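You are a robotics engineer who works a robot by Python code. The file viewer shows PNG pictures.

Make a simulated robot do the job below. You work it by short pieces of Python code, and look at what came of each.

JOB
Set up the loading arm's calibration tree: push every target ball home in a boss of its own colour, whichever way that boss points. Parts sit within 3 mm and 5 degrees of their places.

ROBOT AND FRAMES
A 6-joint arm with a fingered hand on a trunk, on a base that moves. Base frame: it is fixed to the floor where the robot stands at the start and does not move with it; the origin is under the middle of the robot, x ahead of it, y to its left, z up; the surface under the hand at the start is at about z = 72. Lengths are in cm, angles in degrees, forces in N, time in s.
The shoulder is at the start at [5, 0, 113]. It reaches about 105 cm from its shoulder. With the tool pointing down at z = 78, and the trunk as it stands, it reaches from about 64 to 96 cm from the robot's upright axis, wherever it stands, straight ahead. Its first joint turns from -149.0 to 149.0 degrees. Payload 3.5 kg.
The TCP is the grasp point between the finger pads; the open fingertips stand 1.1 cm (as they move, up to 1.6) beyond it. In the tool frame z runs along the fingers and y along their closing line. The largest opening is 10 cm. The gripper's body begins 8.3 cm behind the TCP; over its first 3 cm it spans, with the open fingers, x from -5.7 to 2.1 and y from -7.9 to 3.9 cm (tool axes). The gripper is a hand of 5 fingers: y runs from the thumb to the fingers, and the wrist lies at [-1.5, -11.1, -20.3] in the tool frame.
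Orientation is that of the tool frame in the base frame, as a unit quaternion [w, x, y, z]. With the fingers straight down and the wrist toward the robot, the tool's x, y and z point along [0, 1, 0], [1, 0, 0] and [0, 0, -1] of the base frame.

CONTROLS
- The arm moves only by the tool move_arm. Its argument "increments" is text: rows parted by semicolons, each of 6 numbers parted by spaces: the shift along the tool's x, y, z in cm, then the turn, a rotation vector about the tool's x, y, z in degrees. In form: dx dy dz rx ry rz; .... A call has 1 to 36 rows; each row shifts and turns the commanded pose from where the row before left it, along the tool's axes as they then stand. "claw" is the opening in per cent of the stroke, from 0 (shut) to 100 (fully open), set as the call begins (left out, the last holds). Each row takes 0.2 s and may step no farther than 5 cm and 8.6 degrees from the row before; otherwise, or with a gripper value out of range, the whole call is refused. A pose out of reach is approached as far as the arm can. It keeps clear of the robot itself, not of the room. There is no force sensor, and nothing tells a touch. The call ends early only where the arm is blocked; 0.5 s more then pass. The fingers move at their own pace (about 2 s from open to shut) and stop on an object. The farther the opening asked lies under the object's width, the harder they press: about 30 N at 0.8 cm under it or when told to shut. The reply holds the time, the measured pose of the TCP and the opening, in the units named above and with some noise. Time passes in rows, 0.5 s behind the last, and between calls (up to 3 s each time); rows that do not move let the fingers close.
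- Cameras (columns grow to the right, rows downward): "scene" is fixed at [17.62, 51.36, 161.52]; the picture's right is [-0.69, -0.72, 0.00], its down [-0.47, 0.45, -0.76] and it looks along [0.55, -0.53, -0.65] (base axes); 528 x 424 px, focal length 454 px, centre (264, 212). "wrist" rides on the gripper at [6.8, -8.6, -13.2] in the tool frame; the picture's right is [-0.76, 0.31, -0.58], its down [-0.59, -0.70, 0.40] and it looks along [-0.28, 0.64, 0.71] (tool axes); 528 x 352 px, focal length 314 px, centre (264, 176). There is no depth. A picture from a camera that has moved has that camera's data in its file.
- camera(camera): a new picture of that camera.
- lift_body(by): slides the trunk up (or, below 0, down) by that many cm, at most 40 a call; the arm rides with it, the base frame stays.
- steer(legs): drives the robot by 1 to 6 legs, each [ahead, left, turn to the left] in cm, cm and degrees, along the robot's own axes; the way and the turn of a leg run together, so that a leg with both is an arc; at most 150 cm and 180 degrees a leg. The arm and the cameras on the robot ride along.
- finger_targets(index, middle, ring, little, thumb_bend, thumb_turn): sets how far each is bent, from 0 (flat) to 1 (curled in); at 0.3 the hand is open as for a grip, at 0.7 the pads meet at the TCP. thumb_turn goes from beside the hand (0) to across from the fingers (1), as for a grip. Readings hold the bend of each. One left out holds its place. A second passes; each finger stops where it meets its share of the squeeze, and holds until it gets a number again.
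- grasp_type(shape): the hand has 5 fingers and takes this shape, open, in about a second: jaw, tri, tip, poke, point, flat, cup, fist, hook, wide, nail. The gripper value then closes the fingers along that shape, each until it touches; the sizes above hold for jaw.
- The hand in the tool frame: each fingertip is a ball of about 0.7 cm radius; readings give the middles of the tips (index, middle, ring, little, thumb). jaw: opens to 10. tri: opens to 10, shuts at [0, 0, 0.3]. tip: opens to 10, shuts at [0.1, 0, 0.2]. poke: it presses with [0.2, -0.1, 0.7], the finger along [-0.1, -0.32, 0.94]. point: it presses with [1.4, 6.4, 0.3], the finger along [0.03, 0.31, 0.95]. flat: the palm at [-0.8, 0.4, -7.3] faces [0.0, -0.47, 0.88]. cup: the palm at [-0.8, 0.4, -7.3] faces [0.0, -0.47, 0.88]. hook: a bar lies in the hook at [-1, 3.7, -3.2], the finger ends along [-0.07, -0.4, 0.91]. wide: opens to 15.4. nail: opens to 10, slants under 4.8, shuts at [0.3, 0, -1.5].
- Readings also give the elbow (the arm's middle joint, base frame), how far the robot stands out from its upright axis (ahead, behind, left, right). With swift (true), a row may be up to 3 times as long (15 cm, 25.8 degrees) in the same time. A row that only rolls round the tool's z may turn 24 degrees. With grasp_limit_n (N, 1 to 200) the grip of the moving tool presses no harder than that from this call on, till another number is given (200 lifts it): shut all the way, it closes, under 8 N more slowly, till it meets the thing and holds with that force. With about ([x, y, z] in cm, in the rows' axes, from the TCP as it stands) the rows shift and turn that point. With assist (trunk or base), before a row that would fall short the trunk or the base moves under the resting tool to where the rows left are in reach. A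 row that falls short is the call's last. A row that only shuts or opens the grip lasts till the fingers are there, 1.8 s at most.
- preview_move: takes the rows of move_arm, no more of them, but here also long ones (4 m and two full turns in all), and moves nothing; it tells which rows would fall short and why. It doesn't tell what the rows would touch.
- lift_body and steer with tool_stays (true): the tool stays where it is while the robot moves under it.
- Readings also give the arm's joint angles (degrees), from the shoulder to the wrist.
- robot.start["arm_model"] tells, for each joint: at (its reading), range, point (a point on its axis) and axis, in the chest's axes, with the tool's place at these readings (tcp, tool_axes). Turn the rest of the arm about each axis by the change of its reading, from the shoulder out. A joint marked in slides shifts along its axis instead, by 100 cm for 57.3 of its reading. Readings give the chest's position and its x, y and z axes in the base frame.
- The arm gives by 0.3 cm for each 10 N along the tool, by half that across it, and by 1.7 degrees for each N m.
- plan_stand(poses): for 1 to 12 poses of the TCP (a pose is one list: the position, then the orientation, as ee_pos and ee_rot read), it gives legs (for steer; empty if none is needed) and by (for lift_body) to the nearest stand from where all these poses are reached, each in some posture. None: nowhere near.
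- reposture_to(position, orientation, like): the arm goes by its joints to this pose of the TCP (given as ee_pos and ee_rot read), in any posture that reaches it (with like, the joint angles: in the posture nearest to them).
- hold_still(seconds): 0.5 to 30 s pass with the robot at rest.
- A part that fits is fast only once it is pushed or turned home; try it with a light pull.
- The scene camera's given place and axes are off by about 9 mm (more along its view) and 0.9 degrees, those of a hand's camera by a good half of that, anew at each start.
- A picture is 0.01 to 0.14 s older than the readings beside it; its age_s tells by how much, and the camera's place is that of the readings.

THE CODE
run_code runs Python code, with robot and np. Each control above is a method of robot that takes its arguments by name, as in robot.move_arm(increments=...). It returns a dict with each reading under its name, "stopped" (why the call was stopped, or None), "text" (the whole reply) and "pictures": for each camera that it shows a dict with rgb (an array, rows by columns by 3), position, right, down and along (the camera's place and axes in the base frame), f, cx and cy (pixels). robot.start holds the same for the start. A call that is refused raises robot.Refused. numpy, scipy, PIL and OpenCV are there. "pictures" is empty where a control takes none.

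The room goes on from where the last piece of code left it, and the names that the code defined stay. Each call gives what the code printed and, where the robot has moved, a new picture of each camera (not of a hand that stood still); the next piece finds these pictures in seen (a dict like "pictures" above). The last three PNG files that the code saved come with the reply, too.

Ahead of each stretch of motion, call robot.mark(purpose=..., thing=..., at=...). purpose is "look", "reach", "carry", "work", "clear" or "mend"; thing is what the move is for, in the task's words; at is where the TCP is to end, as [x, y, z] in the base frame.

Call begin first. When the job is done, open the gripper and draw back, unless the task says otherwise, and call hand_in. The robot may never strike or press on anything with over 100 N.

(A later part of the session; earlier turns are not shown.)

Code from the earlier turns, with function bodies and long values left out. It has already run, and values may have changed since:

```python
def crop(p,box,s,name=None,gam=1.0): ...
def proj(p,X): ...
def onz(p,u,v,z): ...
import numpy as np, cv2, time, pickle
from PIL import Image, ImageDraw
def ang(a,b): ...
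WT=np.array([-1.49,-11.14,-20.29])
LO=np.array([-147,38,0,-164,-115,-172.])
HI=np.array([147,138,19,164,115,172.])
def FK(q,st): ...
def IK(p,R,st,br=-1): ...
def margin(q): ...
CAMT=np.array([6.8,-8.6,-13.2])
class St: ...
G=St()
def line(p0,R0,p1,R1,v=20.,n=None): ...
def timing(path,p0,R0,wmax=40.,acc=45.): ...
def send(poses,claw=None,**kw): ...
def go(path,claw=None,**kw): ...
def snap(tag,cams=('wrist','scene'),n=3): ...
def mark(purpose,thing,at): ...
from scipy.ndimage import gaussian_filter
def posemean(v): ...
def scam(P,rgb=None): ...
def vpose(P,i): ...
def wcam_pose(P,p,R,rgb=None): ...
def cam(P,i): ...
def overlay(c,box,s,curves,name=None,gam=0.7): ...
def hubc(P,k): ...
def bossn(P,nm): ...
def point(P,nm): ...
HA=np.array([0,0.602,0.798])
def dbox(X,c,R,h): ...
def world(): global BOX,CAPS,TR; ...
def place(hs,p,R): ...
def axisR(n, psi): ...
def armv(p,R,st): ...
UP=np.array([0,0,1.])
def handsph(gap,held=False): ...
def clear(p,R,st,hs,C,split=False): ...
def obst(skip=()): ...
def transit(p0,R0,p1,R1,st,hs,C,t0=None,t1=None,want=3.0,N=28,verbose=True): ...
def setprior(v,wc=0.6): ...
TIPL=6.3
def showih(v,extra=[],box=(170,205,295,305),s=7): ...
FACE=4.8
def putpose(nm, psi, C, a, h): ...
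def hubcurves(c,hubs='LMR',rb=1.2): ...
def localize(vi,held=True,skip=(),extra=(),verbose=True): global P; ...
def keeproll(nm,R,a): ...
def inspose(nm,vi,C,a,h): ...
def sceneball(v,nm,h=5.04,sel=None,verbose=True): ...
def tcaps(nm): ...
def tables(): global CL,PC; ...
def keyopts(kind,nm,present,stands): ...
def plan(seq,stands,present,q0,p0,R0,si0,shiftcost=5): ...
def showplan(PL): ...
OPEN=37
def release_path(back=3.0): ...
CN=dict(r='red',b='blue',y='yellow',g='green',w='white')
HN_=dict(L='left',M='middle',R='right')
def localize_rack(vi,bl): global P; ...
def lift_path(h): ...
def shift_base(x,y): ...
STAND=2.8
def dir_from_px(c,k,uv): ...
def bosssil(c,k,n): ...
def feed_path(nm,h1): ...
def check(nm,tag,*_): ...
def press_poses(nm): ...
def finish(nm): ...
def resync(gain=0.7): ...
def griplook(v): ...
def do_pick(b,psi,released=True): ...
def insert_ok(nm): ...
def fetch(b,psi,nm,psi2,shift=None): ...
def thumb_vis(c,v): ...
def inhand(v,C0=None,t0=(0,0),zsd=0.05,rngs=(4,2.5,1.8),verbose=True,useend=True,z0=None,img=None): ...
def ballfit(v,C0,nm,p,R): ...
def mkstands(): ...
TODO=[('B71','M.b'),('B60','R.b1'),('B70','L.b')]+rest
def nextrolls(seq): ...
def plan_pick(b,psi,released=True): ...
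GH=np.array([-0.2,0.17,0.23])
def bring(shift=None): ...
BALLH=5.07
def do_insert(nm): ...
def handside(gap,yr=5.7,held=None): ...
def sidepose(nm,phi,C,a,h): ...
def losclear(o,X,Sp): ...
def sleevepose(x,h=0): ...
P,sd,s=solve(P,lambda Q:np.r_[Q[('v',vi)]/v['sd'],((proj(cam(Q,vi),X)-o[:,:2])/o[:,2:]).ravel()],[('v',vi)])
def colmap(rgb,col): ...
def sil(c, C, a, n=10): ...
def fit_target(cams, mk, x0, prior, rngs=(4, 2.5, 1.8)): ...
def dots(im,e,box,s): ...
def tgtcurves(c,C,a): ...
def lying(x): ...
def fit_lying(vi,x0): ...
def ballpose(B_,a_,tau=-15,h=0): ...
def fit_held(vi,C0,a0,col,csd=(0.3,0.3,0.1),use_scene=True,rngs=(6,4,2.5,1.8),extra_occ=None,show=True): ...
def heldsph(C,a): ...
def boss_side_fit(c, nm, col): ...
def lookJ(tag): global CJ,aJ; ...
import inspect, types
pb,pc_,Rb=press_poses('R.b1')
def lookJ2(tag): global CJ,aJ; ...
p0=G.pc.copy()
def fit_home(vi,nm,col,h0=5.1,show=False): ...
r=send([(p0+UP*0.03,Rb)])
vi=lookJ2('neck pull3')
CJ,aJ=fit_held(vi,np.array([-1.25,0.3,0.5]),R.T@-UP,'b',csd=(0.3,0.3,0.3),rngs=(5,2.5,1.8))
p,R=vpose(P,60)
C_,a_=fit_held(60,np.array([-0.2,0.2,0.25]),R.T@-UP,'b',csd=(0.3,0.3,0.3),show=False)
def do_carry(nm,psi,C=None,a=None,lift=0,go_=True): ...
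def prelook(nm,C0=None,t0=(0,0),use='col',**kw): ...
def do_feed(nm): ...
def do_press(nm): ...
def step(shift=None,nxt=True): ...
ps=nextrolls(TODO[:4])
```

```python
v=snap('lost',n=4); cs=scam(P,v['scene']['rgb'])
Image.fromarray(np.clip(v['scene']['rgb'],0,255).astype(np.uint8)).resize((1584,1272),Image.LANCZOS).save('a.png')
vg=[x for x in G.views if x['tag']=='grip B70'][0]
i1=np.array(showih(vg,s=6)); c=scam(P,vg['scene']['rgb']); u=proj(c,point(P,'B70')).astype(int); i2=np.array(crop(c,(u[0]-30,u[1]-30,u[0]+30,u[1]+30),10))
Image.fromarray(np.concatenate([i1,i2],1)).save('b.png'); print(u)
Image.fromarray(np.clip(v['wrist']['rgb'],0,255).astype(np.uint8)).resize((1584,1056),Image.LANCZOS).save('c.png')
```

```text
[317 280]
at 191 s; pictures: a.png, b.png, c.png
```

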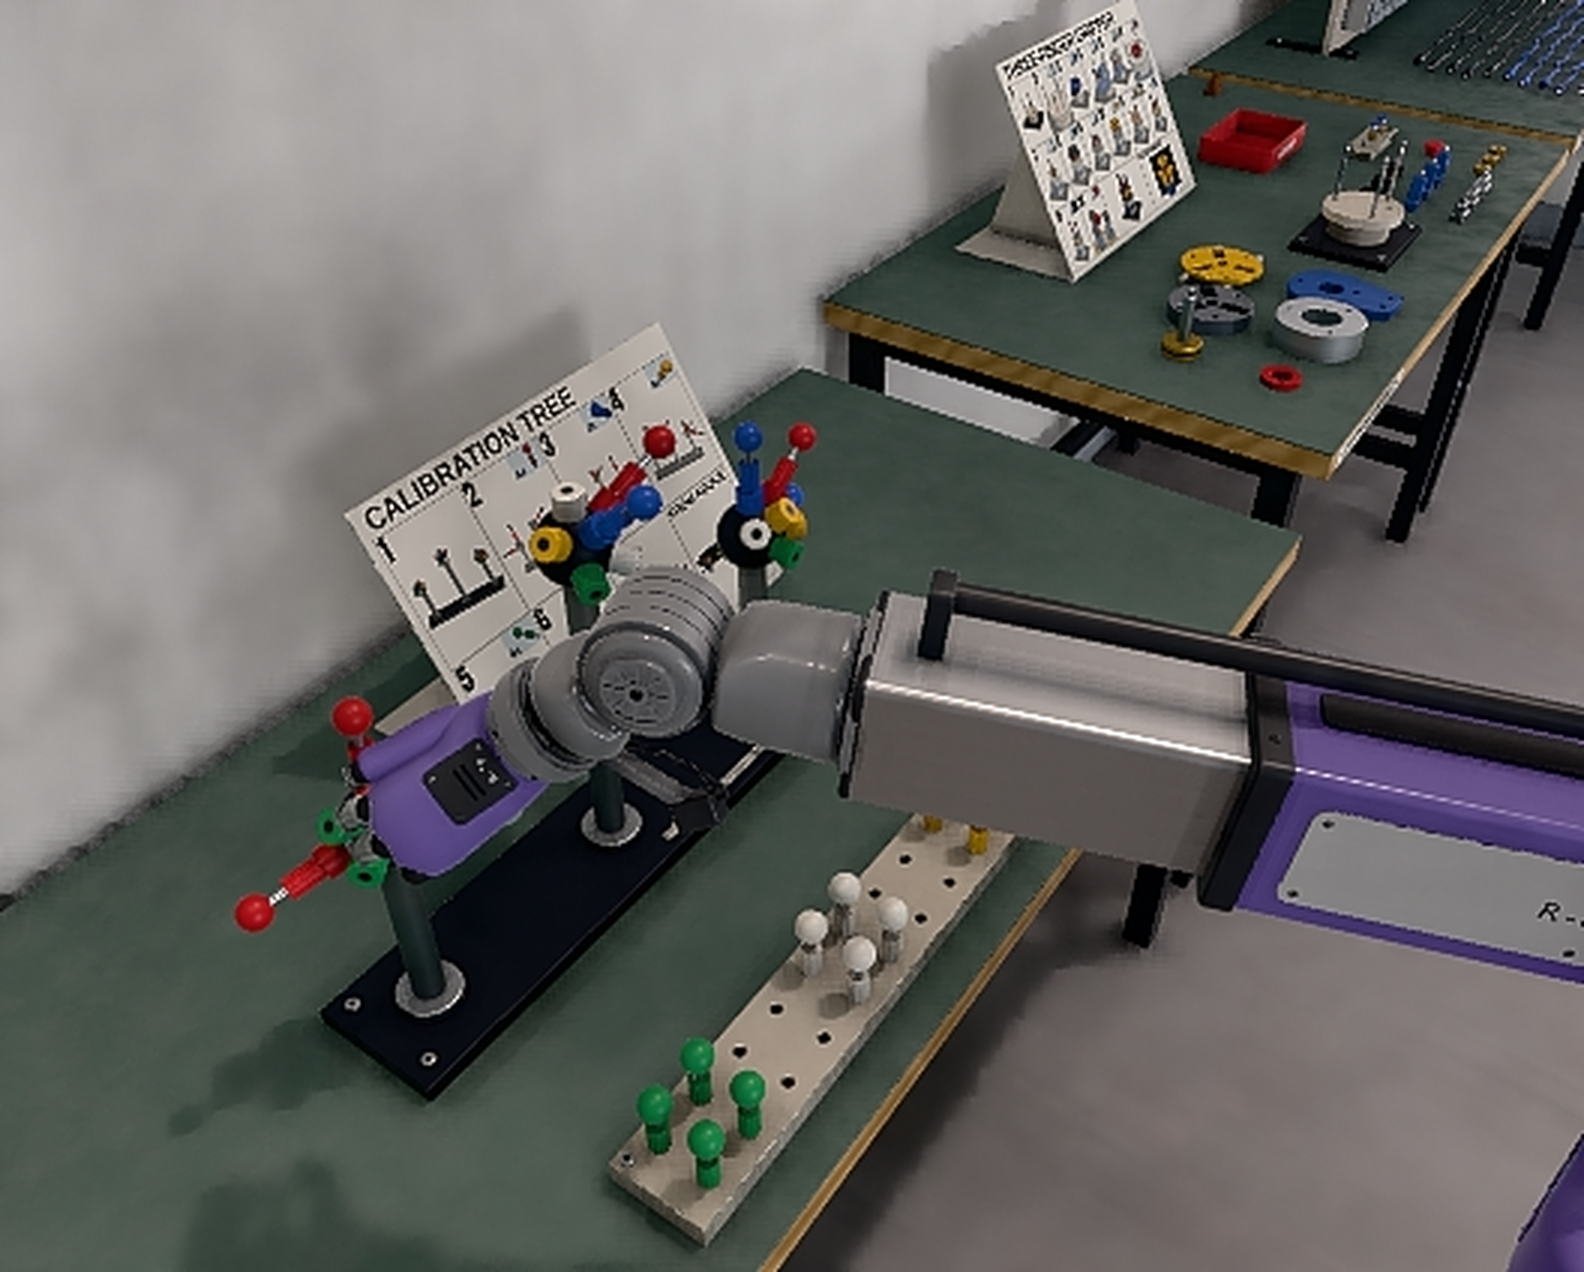

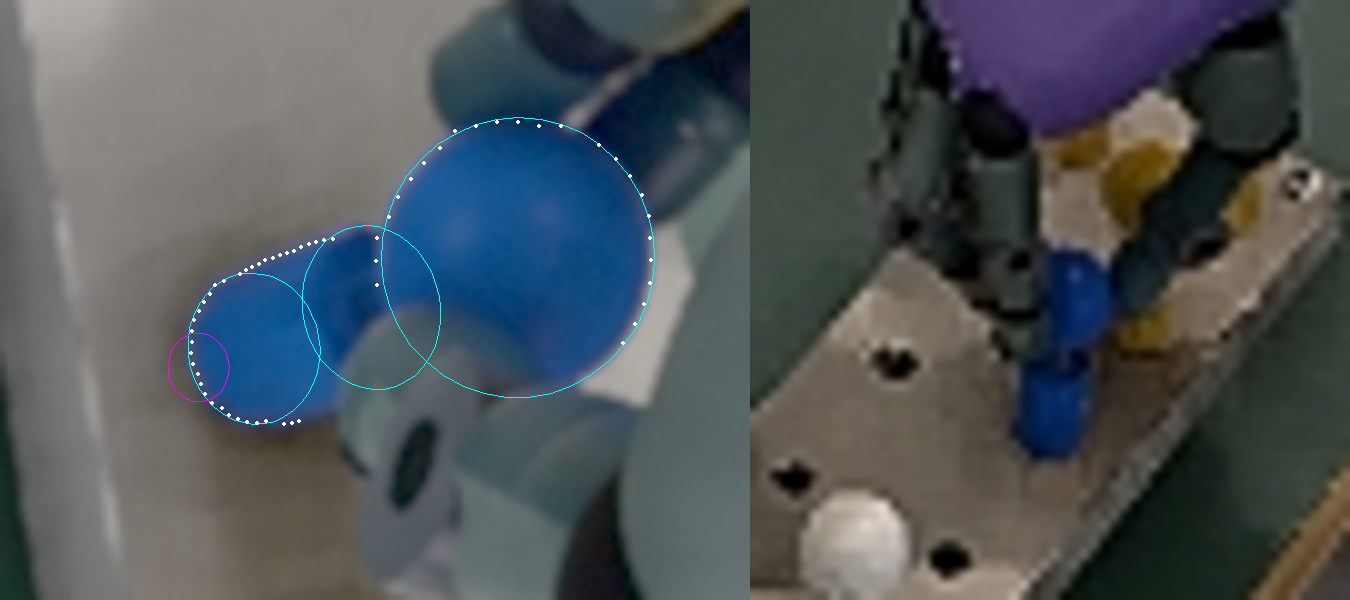

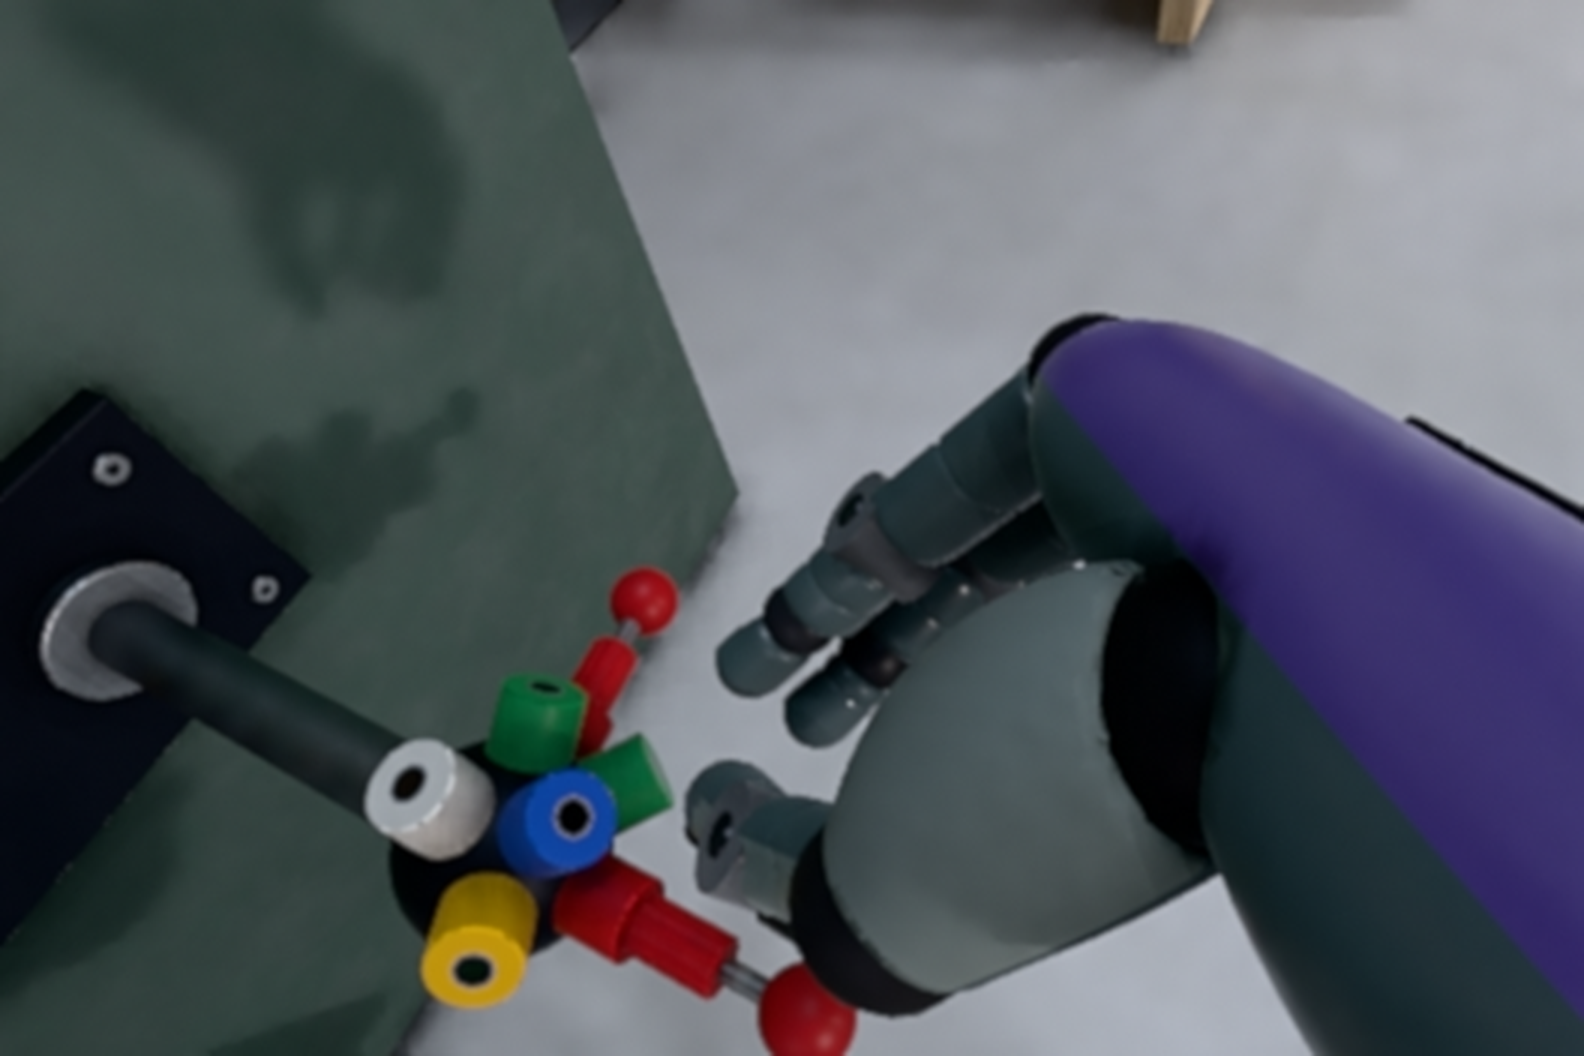

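```python
va=[x for x in G.views if x['tag']=='neck pull3'][0]
A_=v['scene']['rgb'].astype(float); B_=va['scene']['rgb'].astype(float)
d=np.linalg.norm(gaussian_filter(A_-B_,(0.7,0.7,0)),axis=-1)
bl=A_[...,2]-0.5*(A_[...,0]+A_[...,1])
Image.fromarray(np.clip(np.concatenate([d*5,bl*4],1),0,255).astype(np.uint8)).resize((2112,848),Image.LANCZOS).save('a.png')
print(BOX); print(G.log[-3:] if isinstance(G.log,list) and len(str(G.log[-1]))<300 else '')
for x in G.views:
    if x['tag'].startswith(('open ','grip ')):
        p,R=posemean(x); b=x['tag'].split()[1]
        try: print(x['tag'],'ball by readings',(R.T@(point(P,b)-p)).round(2),'by cmd',(x['Rc'].T@(point(P,b)-x['pc'])).round(2),np.round(x['tips'][[0,1,4]],2).tolist(), x.get('ih',[0])[0])
        except Exception as e: print(x['tag'],e)
```

```text
[(array([87.89, 15.8 , 70.  ]), array([[ 0.98, -0.18,  0.  ],
       [ 0.18,  0.98,  0.  ],
       [ 0.  ,  0.  ,  1.  ]]), array([ 36., 100.,   2.])), (array([62.13,  2.38, 73.  ]), array([[ 0.98, -0.18,  0.  ],
       [ 0.18,  0.98,  0.  ],
       [ 0.  ,  0.  ,  1.  ]]), array([ 4.27, 24.  ,  1.  ])), (array([86.71,  6.81, 73.  ]), array([[ 0.98, -0.18,  0.  ],
       [ 0.18,  0.98,  0.  ],
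       [ 0.  ,  0.  ,  1.  ]]), array([ 6., 28.,  1.])), (array([131.88,  23.71, 120.  ]), array([[ 0.98, -0.18,  0.  ],
       [ 0.18,  0.98,  0.  ],
       [ 0.  ,  0.  ,  1.  ]]), array([ 10., 200., 120.])), (array([107.53,  -8.82,  85.28]), array([[ 0.2 ,  0.49, -0.85],
       [-0.98,  0.1 , -0.17],
       [ 0.  ,  0.86,  0.5 ]]), array([21. , 15.2,  0.3]))]

grip B21 ball by readings [-0.41  0.08  0.05] by cmd [-0.31  0.04  0.21] [[0.62, 1.48, 0.4], [-1.06, 1.77, 0.45], [0.1, -1.49, 0.16]] [-0.38  0.26  0.17]
grip B31 ball by readings [-0.31  0.08  0.26] by cmd [-0.38 -0.    0.25] [[0.95, -0.1, -0.09], [-1.23, 2.35, 0.6], [-0.07, -0.77, 0.01]] [-0.5   0.45  0.23]
grip B31 ball by readings [-0.24 -0.08  0.17] by cmd [-0.22 -0.03  0.28] [[0.76, 1.73, 0.37], [-1.07, 1.68, 0.48], [0.05, -1.5, 0.15]] [-0.13  0.29  0.11]
grip B20 ball by readings [-0.22  0.22  0.22] by cmd [-0.13  0.17  0.25] [[0.58, 1.85, 0.45], [-1.2, 1.7, 0.37], [0.03, -1.3, 0.12]] [-0.14  0.36  0.24]
open B30 ball by readings [-0.01  0.21  0.24] by cmd [-0.13  0.17  0.25] [[0.6, 2.57, 0.37], [-1.12, 2.52, 0.37], [0.05, -2.75, 0.34]] 0
grip B30 ball by readings [-0.19  0.09  0.14] by cmd [-0.24  0.06  0.25] [[0.8, 1.81, 0.37], [-1.09, 1.69, 0.42], [0.12, -1.39, 0.17]] [-0.08  0.43  0.19]
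open B61 ball by readings [-0.25  0.35  0.35] by cmd [-0.13  0.17  0.25] [[0.56, 2.44, 0.43], [-1.04, 2.51, 0.39], [-0.08, -2.57, 0.32]] 0
grip B61 ball by readings [-0.25  0.38  0.36] by cmd [-0.13  0.17  0.25] [[0.58, 1.63, 0.42], [-1.04, 1.71, 0.41], [-0.01, -1.45, 0.28]] [-0.23  0.25  0.23]
open B71 ball by readings [-0.14  0.41  0.29] by cmd [-0.13  0.17  0.25] [[0.63, 2.57, 0.38], [-1.17, 2.57, 0.37], [0.05, -2.59, 0.29]] 0
grip B71 ball by readings [-0.11  0.39  0.29] by cmd [-0.13  0.17  0.25] [[0.5, 1.5, 0.5], [-1.14, 1.55, 0.44], [-0.03, -1.7, 0.21]] [-0.26  0.13  0.22]
open B60 ball by readings [-0.15  0.45  0.35] by cmd [-0.09  0.17  0.25] [[0.58, 2.62, 0.42], [-1.1, 2.56, 0.46], [0.05, -2.79, 0.33]] 0
grip B60 ball by readings [-0.15  0.44  0.38] by cmd [-0.09  0.17  0.25] [[0.63, 1.59, 0.35], [-1.04, 1.71, 0.4], [-0.07, -1.51, 0.21]] [-0.19  0.29  0.23]
open B70 ball by readings [-0.13  0.35  0.49] by cmd [-0.09  0.17  0.25] [[0.67, 2.55, 0.4], [-1.08, 2.61, 0.41], [0.0, -2.7, 0.32]] 0
grip B70 ball by readings [-0.16  0.34  0.5 ] by cmd [-0.09  0.17  0.25] [[0.51, 1.46, 0.39], [-1.14, 1.62, 0.29], [-0.05, -1.58, 0.17]] [-0.28  0.09  0.23]
at 191 s; pictures: none, as the robot has not moved
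```

```python
Image.fromarray(np.clip(d*5,0,255).astype(np.uint8)).resize((1056,848),Image.LANCZOS).convert('RGB').save('a.png')
Image.fromarray(np.clip(bl*5,0,255).astype(np.uint8)).resize((1056,848),Image.LANCZOS).convert('RGB').save('b.png')
# which part of the table is hidden by the arm
for uv in [(240,200),(300,215),(400,230),(400,290),(345,280),(300,268),(250,255),(420,200)]:
    print(uv,onz(cs,*uv,73.),onz(cs,*uv,1.))
```

```text
(240, 200) [105.22 -22.35  73.  ] [176.7  -82.48   1.  ]
(300, 215) [ 86.69 -30.41  73.  ] [143.11 -97.1    1.  ]
(400, 230) [ 61.4  -46.19  73.  ] [  97.28 -125.69    1.  ]
(400, 290) [ 48.62 -26.33  73.  ] [ 74.13 -89.71   1.  ]
(345, 280) [ 60.54 -19.07  73.  ] [ 95.72 -76.54   1.  ]
(300, 268) [ 71.66 -13.89  73.  ] [115.87 -67.16   1.  ]
(250, 255) [84.7  -7.69 73.  ] [139.51 -55.92   1.  ]
(420, 200) [ 64.92 -63.12  73.  ] [ 103.67 -156.38    1.  ]
at 191 s; pictures: a.png, b.png
```

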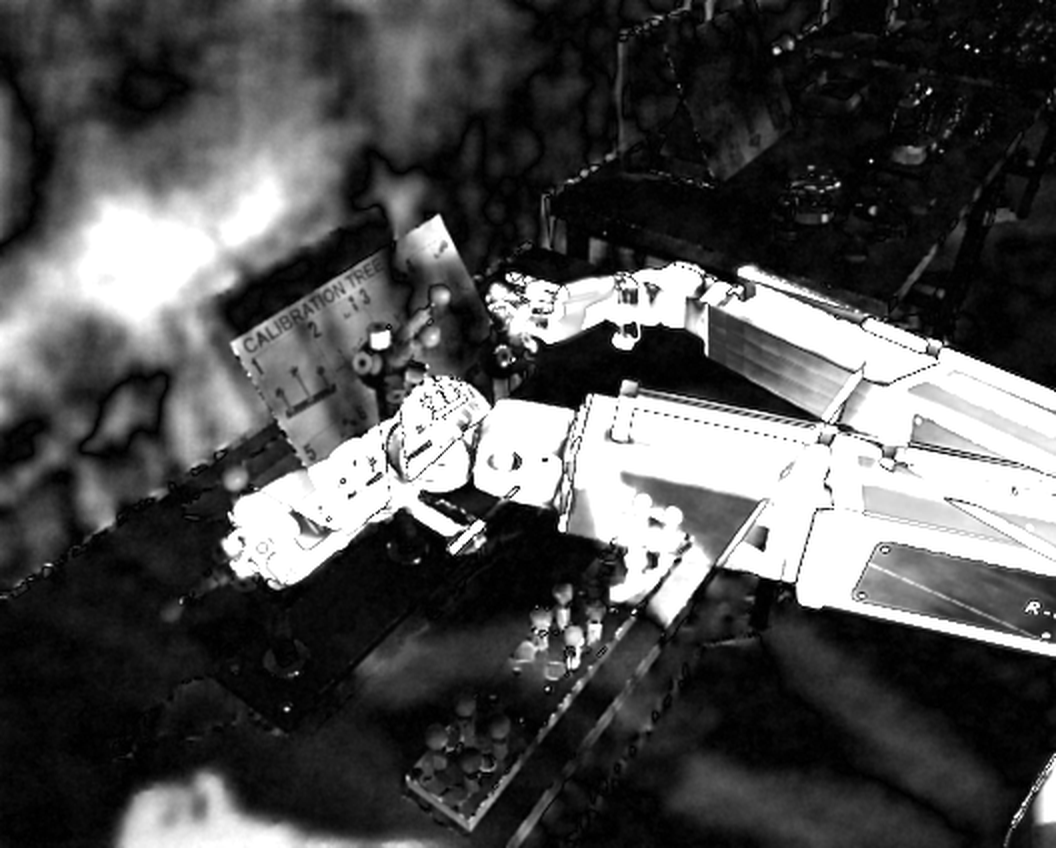

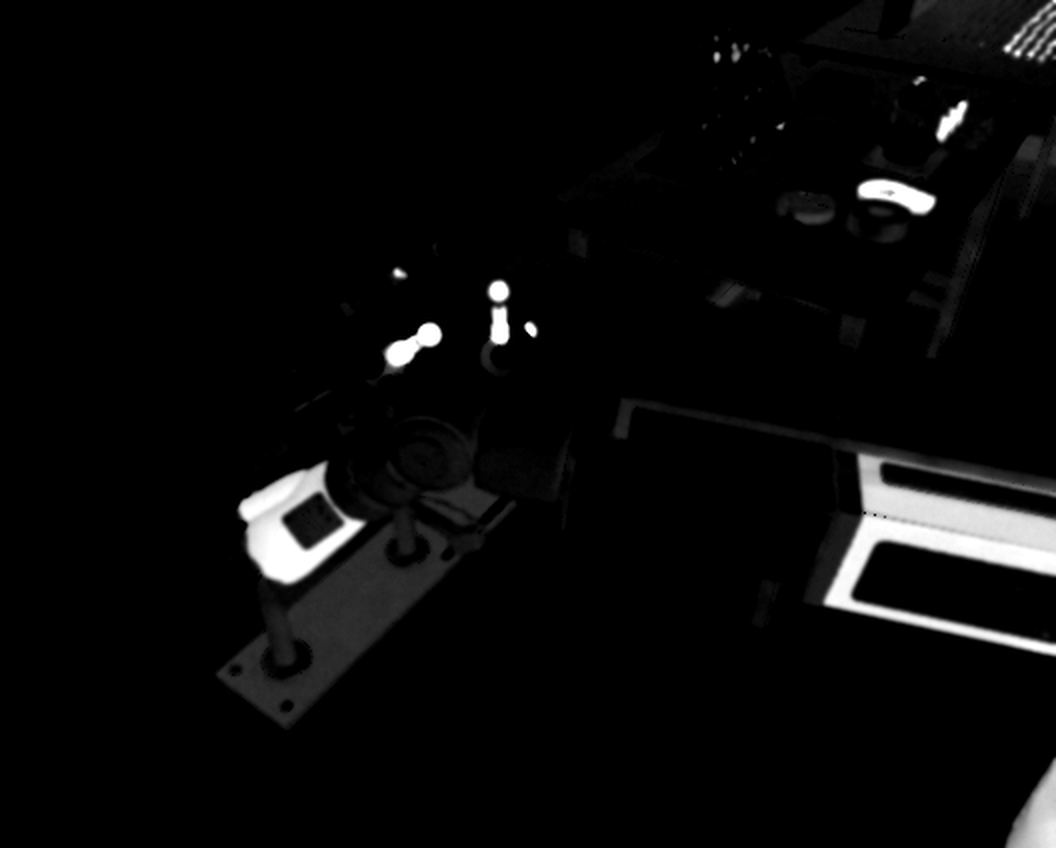

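```python
def occl(o,X,Sp):
    D=X-o; L=np.linalg.norm(D,axis=1); D=D/L[:,None]; w=Sp[:,:3]-o; t=D@w.T
    return ((np.sqrt(np.maximum((w*w).sum(1)-t*t,0))<Sp[:,3]+0.3)&(t>3)&(t<L[:,None])).any(1)
def boxocc(o,X,b):
    T=o+(X-o)[:,None]*np.linspace(0.02,0.97,120)[None,:,None]; return (dbox(T,*b)<0).any(1)
def seen_by(c,X,Sp,W,H):
    uv=proj(c,X); ok=((X-c['position'])@c['along']>5)&(uv[:,0]>3)&(uv[:,0]<W-3)&(uv[:,1]>3)&(uv[:,1]<H-3)
    return ok&~occl(c['position'],X,Sp)&~boxocc(c['position'],X,BOX[0])
def cover(p,R,X):
    Sp=np.r_[place(handsph(1.4),p,R)[:-9],armv(p,R,G.stand)]; cw=wcam_pose(P,p,R,v['wrist']['rgb'])
    return seen_by(cs,X,Sp,528,424),seen_by(cw,X,Sp[np.linalg.norm(Sp[:,:3]-cw['position'],axis=1)>Sp[:,3]+1],528,352)
XT=np.array([[x,y,73.2] for x in np.arange(50,100,2.) for y in np.arange(-50,40,2.)]); XT=XT[dbox(XT-[0,0,3],*BOX[0])<0]
XF=np.array([[x,y,1.] for x in np.arange(30,100,4.) for y in np.arange(-50,40,4.)])
s,w=cover(G.pc,G.Rc,XT); HT=XT[~s&~w]; s,w=cover(G.pc,G.Rc,XF); HF=XF[~s&~w]; print(len(XT),len(HT),len(XF),len(HF))
res_=[]
for x in (60,66,72):
  for y in (-15,-8,0):
    for z in (92,100,108):
      for psi in (-110,-80,-50,-20,10):
        R=axisR(UP,psi); p=np.array([x,y,z],float); q=IK(p,R,G.stand)
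        if margin(q).min()<1 or clear(p[None],R[None],G.stand,handsph(3.7),obst()).min()<4: continue
        s,w=cover(p,R,HT); s2,w2=cover(p,R,HF); res_.append(((s|w).mean(),(s2|w2).mean(),x,y,z,psi))
for r_ in sorted(res_,key=lambda r:-(r[0]+0.7*r[1]))[:12]: print(np.round(r_,2))
```

```text
983 493 414 326
[  1.    0.3  60.  -15.  108.  -80. ]
[  0.92   0.32  60.   -15.   100.   -80.  ]
[  1.    0.2  60.  -15.  108.  -50. ]
[  0.96   0.25  60.    -8.   108.   -80.  ]
[  1.     0.18  66.   -15.   108.   -80.  ]
[  1.     0.13  66.    -8.   108.   -80.  ]
[  0.96   0.18  66.   -15.   100.   -80.  ]
[  0.97   0.15  60.    -8.   108.   -50.  ]
[  0.84   0.33  60.   -15.    92.   -80.  ]
[  1.     0.07  72.   -15.   108.   -80.  ]
[  0.9    0.21  60.   -15.   100.   -50.  ]
[  0.98   0.08  66.     0.   108.   -80.  ]
at 191 s; pictures: none, as the robot has not moved
```

```python
G.held=None
p1=np.array([61.,-13,106]); R1=axisR(UP,-78)
path=transit(G.pc,G.Rc,p1,R1,G.stand,handsph(3.8),obst(),None,None)
assert G.lastclear.min()>2
mark('mend','find the blue target ball that slipped from the fingers',p1)
r=go(path,claw=OPEN)
v=snap('search',n=3); setprior(v)
Image.fromarray(np.clip(v['scene']['rgb'],0,255).astype(np.uint8)).resize((1584,1272),Image.LANCZOS).save('a.png')
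Image.fromarray(np.clip(v['wrist']['rgb'],0,255).astype(np.uint8)).resize((1584,1056),Image.LANCZOS).save('b.png')
```

```text
transit len 44 (direct 44) rot 49 (direct 48) clear [ 7.8  6.3  6.7  8.5 10.6 10.1  8.9  7.6  7.2  7.9  9.6 11.8 14.5 17.4] min 6.2 margin [113.   34.9   9.9 125.9   9.6  83.5] bend max -46
rows 13 t 193.3 pos [ 65.13  -4.15 104.16] err(tool) [-3.85  8.98  1.84] rot [ 3.97 -9.93 -0.2 ] gap 3.43 q [ -0.9 102.3   5.6  32.7 -91.1 -87.3]
at 193 s; pictures: scene, wrist, a.png, b.png
```

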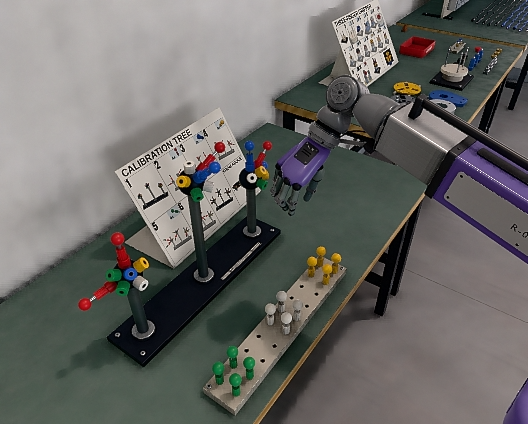

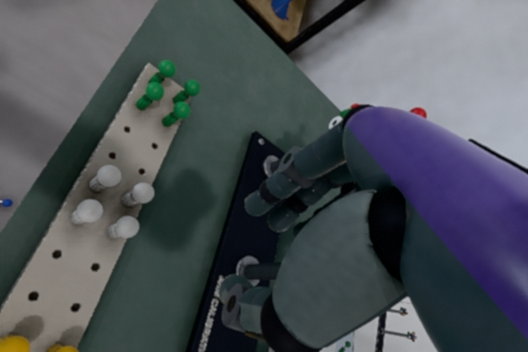

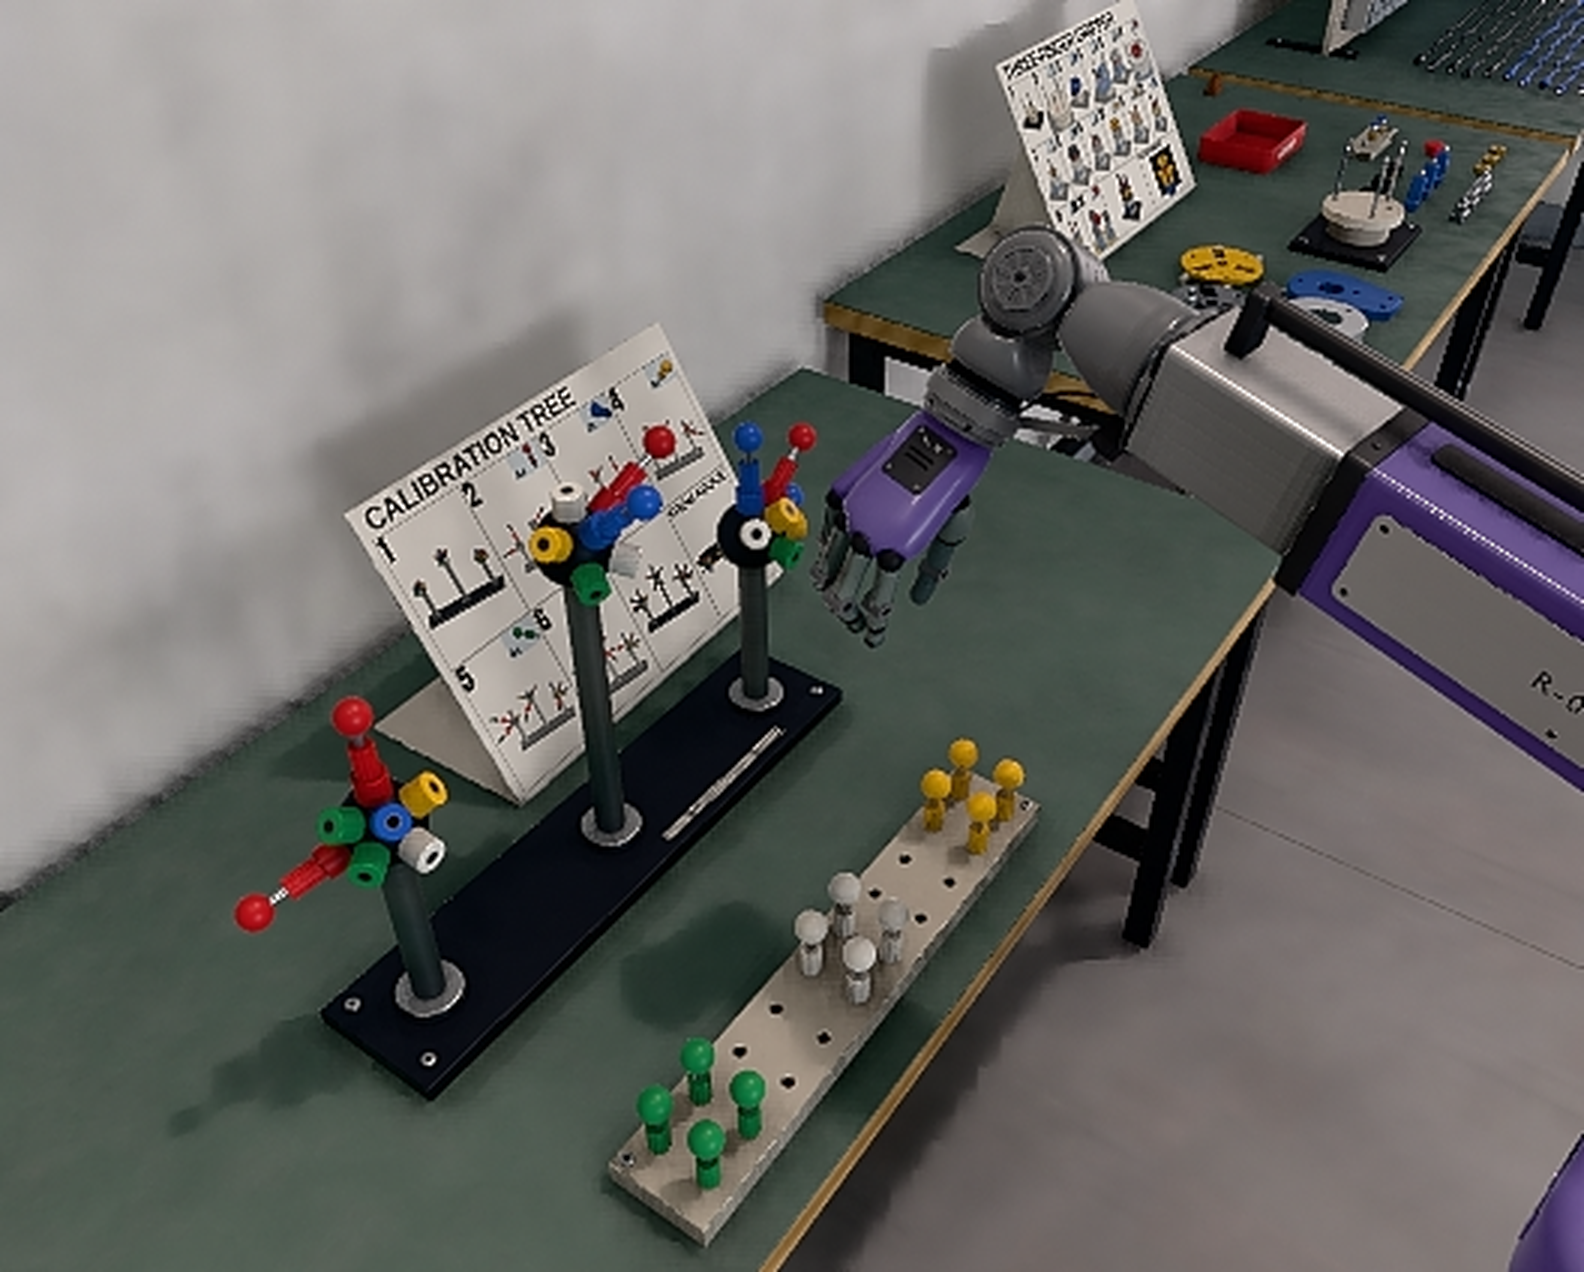

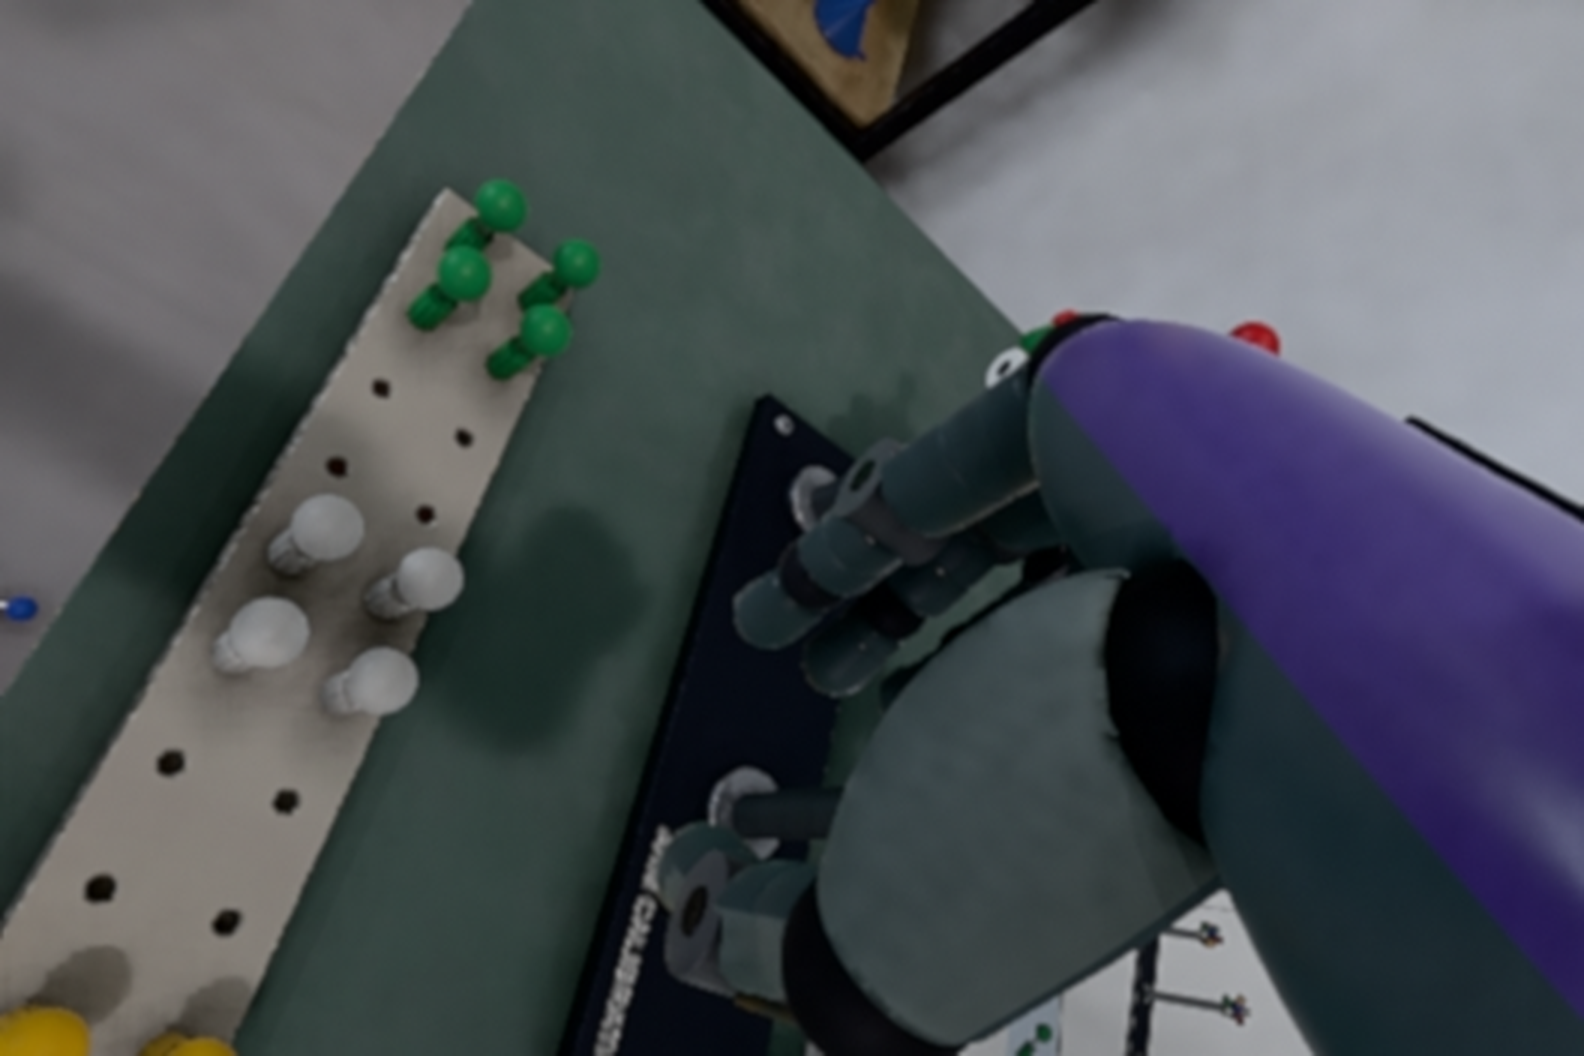

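```python
print(r['text'][:1800]); print(G.pc,G.pm)
p,R=posemean(v); cw=wcam_pose(P,p,R,v['wrist']['rgb'])
print('ball on floor at',onz(cw,7.3,202.7,1.2),'edge',onz(cw,0,202,1.0), 'cam',cw['position'])
crop(cw,(0,180,60,225),16).save('a.png')
print(LO,HI); print(robot.start['text'][:3000])
```

```text
clock: 193.3
ee_pos: [65.13, -4.15, 104.16]
ee_rot: [0.086, 0.014, 0.996, -0.036]
finger_gap: 3.43
shape: jaw
bend: [0.55, 0.55, 0.55, 0.55, 0.56, 1.0]
fingertips: [[0.67, 2.42, 0.41], [-1.09, 2.46, 0.37], [-2.76, 2.57, -0.06], [-4.31, 2.83, -1.18], [-0.13, -2.62, 0.33]]
joint angles: [-0.9, 102.3, 0.0, 5.6, 32.7, -91.1, -87.3]
elbow: [53.01, -13.7, 123.56]
out of reach, approached as far as the arm can: row 10 (row 10: the arm would meet the robot's body; short by 2.8 cm and 3.0 degrees)
joints allow a turn about the tool's z of: [50.0, 0.0]
trunk travel left (down, up): [-62.5, 8.5]
robot x, y, heading: [0.87, -14.37, -0.3]
stands out: [68.8, 34.3, 31.0, 31.0]
chest position: [1.08, -14.28, 112.93]
chest axes: [[1.0, -0.0052, -0.0007], [0.0052, 1.0, -0.0008], [0.0007, 0.0008, 1.0]]
[ 61. -13. 106.] [ 65.13  -4.15 104.16]
ball on floor at [50.1  10.63  1.2 ] edge [48.65  9.85  1.  ] cam [ 56.12 -10.82 117.03]
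[-147.   38.    0. -164. -115. -172.] [147. 138.  19. 164. 115. 172.]
clock: 0.0
ee_pos: [65.48, -35.43, 126.07]
ee_rot: [-0.001, 0.707, 0.707, 0.0]
finger_gap: 9.99
shape: jaw
bend: [0.3, 0.3, 0.3, 0.3, 0.3, 0.98]
fingertips: [[0.59, 5.43, -0.02], [-1.06, 5.66, 0.4], [-2.77, 5.75, -0.03], [-4.31, 5.27, -2.13], [-0.02, -5.81, 0.29]]
joint angles: [36.8, 118.6, 0.0, 12.6, 21.2, -87.7, -31.8]
elbow: [47.27, -31.09, 141.61]
trunk travel left (down, up): [-62.5, 8.5]
robot x, y, heading: [0.2, -0.38, -0.1]
stands out: [72.5, 31.0, 31.0, 42.0]
chest position: [0.05, 0.11, 112.96]
chest axes: [[1.0, 0.0, -0.0006], [0.0, 1.0, 0.0002], [0.0006, -0.0002, 1.0]]
at 193 s; pictures: a.png
```

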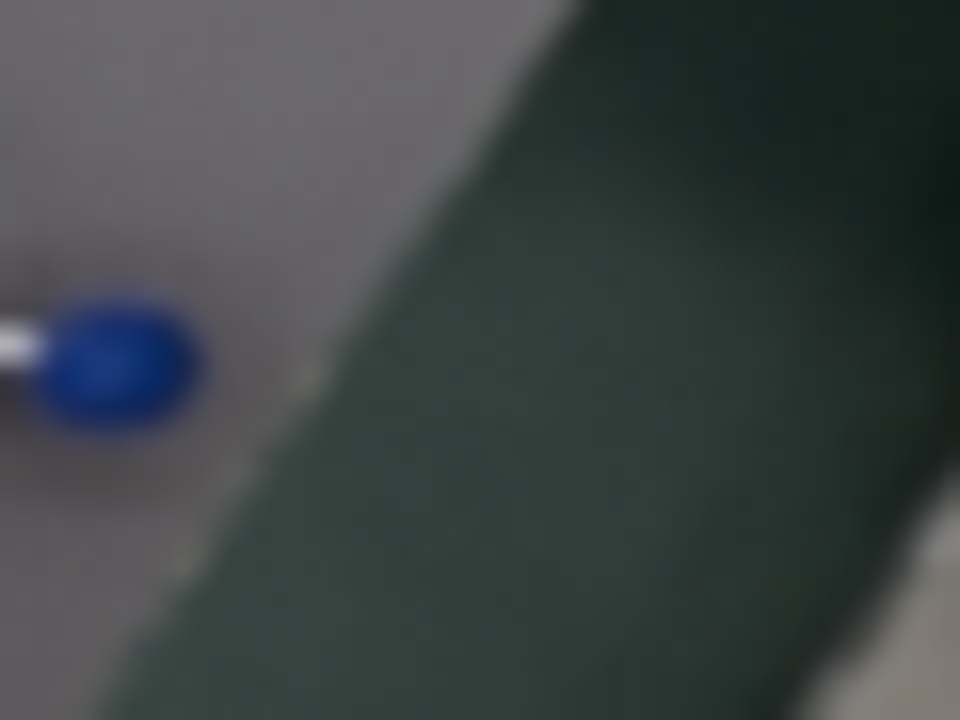

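```python
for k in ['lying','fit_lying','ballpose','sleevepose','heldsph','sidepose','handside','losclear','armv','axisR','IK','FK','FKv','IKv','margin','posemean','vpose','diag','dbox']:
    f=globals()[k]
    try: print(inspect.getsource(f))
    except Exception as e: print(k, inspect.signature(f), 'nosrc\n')
print(WT,HA,CAMT)
for j3 in (0,10,19):
    p,R=FK(np.array([0,90,j3,0,0,0.]),G.stand)[:2]; print(j3,p+R@WT-G.stand[:3])
```

```text
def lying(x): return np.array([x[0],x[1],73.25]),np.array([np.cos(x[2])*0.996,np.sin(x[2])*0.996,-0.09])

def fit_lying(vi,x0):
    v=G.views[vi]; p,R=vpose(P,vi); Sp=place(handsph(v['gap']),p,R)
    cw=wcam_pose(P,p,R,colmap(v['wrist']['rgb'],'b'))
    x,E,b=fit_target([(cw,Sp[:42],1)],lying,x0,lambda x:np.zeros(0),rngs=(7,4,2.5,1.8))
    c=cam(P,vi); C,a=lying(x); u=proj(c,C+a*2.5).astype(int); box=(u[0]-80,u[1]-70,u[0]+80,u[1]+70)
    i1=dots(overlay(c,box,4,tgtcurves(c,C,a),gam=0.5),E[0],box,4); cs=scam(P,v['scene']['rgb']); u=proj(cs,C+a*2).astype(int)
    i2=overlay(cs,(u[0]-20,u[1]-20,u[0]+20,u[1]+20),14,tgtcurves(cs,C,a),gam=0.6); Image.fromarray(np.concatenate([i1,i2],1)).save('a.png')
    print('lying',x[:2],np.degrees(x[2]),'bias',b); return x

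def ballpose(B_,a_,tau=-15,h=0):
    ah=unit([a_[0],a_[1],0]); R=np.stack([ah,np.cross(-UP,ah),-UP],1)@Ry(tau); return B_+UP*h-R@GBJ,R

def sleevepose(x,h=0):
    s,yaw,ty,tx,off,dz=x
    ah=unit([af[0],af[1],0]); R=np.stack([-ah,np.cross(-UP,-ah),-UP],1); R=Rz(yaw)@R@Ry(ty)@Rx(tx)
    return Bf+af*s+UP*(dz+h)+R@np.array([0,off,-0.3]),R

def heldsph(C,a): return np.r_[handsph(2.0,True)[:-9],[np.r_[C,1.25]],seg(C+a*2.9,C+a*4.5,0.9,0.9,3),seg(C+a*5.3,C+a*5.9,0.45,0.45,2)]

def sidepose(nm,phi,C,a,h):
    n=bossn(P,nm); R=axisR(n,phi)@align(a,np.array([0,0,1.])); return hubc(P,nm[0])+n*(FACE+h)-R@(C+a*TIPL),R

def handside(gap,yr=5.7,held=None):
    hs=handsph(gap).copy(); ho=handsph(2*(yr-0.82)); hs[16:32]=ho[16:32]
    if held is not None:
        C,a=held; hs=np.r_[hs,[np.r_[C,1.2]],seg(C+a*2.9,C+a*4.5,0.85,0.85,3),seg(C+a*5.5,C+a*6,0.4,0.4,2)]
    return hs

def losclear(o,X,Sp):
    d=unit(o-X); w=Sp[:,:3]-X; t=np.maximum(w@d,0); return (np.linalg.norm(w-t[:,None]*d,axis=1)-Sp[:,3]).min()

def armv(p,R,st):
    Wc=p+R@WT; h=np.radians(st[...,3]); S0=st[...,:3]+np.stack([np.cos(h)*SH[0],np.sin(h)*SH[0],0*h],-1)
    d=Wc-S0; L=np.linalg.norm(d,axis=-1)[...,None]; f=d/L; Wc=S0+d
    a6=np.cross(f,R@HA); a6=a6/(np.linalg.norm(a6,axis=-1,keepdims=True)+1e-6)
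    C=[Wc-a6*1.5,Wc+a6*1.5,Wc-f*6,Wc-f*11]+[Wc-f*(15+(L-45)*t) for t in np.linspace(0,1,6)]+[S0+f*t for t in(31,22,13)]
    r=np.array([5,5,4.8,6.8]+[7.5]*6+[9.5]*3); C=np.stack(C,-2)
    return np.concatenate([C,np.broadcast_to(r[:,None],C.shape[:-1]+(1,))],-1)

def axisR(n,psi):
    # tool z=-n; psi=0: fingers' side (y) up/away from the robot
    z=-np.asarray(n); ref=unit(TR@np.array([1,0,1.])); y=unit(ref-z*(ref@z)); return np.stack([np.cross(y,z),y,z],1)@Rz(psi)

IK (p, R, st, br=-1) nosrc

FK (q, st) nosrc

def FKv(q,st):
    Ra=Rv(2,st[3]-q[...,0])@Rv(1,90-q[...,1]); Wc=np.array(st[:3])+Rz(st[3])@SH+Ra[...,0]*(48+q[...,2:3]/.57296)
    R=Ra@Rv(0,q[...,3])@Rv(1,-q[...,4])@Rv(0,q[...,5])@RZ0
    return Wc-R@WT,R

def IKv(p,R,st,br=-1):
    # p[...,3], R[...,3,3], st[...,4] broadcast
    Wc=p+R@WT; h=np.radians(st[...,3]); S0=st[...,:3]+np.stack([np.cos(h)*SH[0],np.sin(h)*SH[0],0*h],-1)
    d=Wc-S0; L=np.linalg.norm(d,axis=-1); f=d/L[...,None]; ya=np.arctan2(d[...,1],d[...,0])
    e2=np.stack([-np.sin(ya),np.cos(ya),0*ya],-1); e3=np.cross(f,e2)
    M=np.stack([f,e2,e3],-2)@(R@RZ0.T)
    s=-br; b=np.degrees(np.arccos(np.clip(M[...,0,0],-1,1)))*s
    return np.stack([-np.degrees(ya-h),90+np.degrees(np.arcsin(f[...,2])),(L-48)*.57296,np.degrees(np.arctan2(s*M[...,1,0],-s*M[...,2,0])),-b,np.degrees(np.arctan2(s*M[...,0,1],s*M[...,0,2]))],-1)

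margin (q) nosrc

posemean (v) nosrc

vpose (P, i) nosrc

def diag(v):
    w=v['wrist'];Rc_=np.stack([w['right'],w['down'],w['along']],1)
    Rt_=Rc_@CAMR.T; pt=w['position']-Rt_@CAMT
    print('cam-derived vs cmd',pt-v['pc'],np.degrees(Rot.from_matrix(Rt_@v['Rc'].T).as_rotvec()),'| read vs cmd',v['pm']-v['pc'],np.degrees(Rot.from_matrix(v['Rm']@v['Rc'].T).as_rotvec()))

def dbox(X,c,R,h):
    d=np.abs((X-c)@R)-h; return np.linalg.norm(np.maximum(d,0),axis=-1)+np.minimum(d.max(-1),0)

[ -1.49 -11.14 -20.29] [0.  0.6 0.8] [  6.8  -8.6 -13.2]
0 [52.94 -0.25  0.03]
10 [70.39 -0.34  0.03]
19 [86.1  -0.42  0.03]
at 193 s; pictures: none, as the robot has not moved
```

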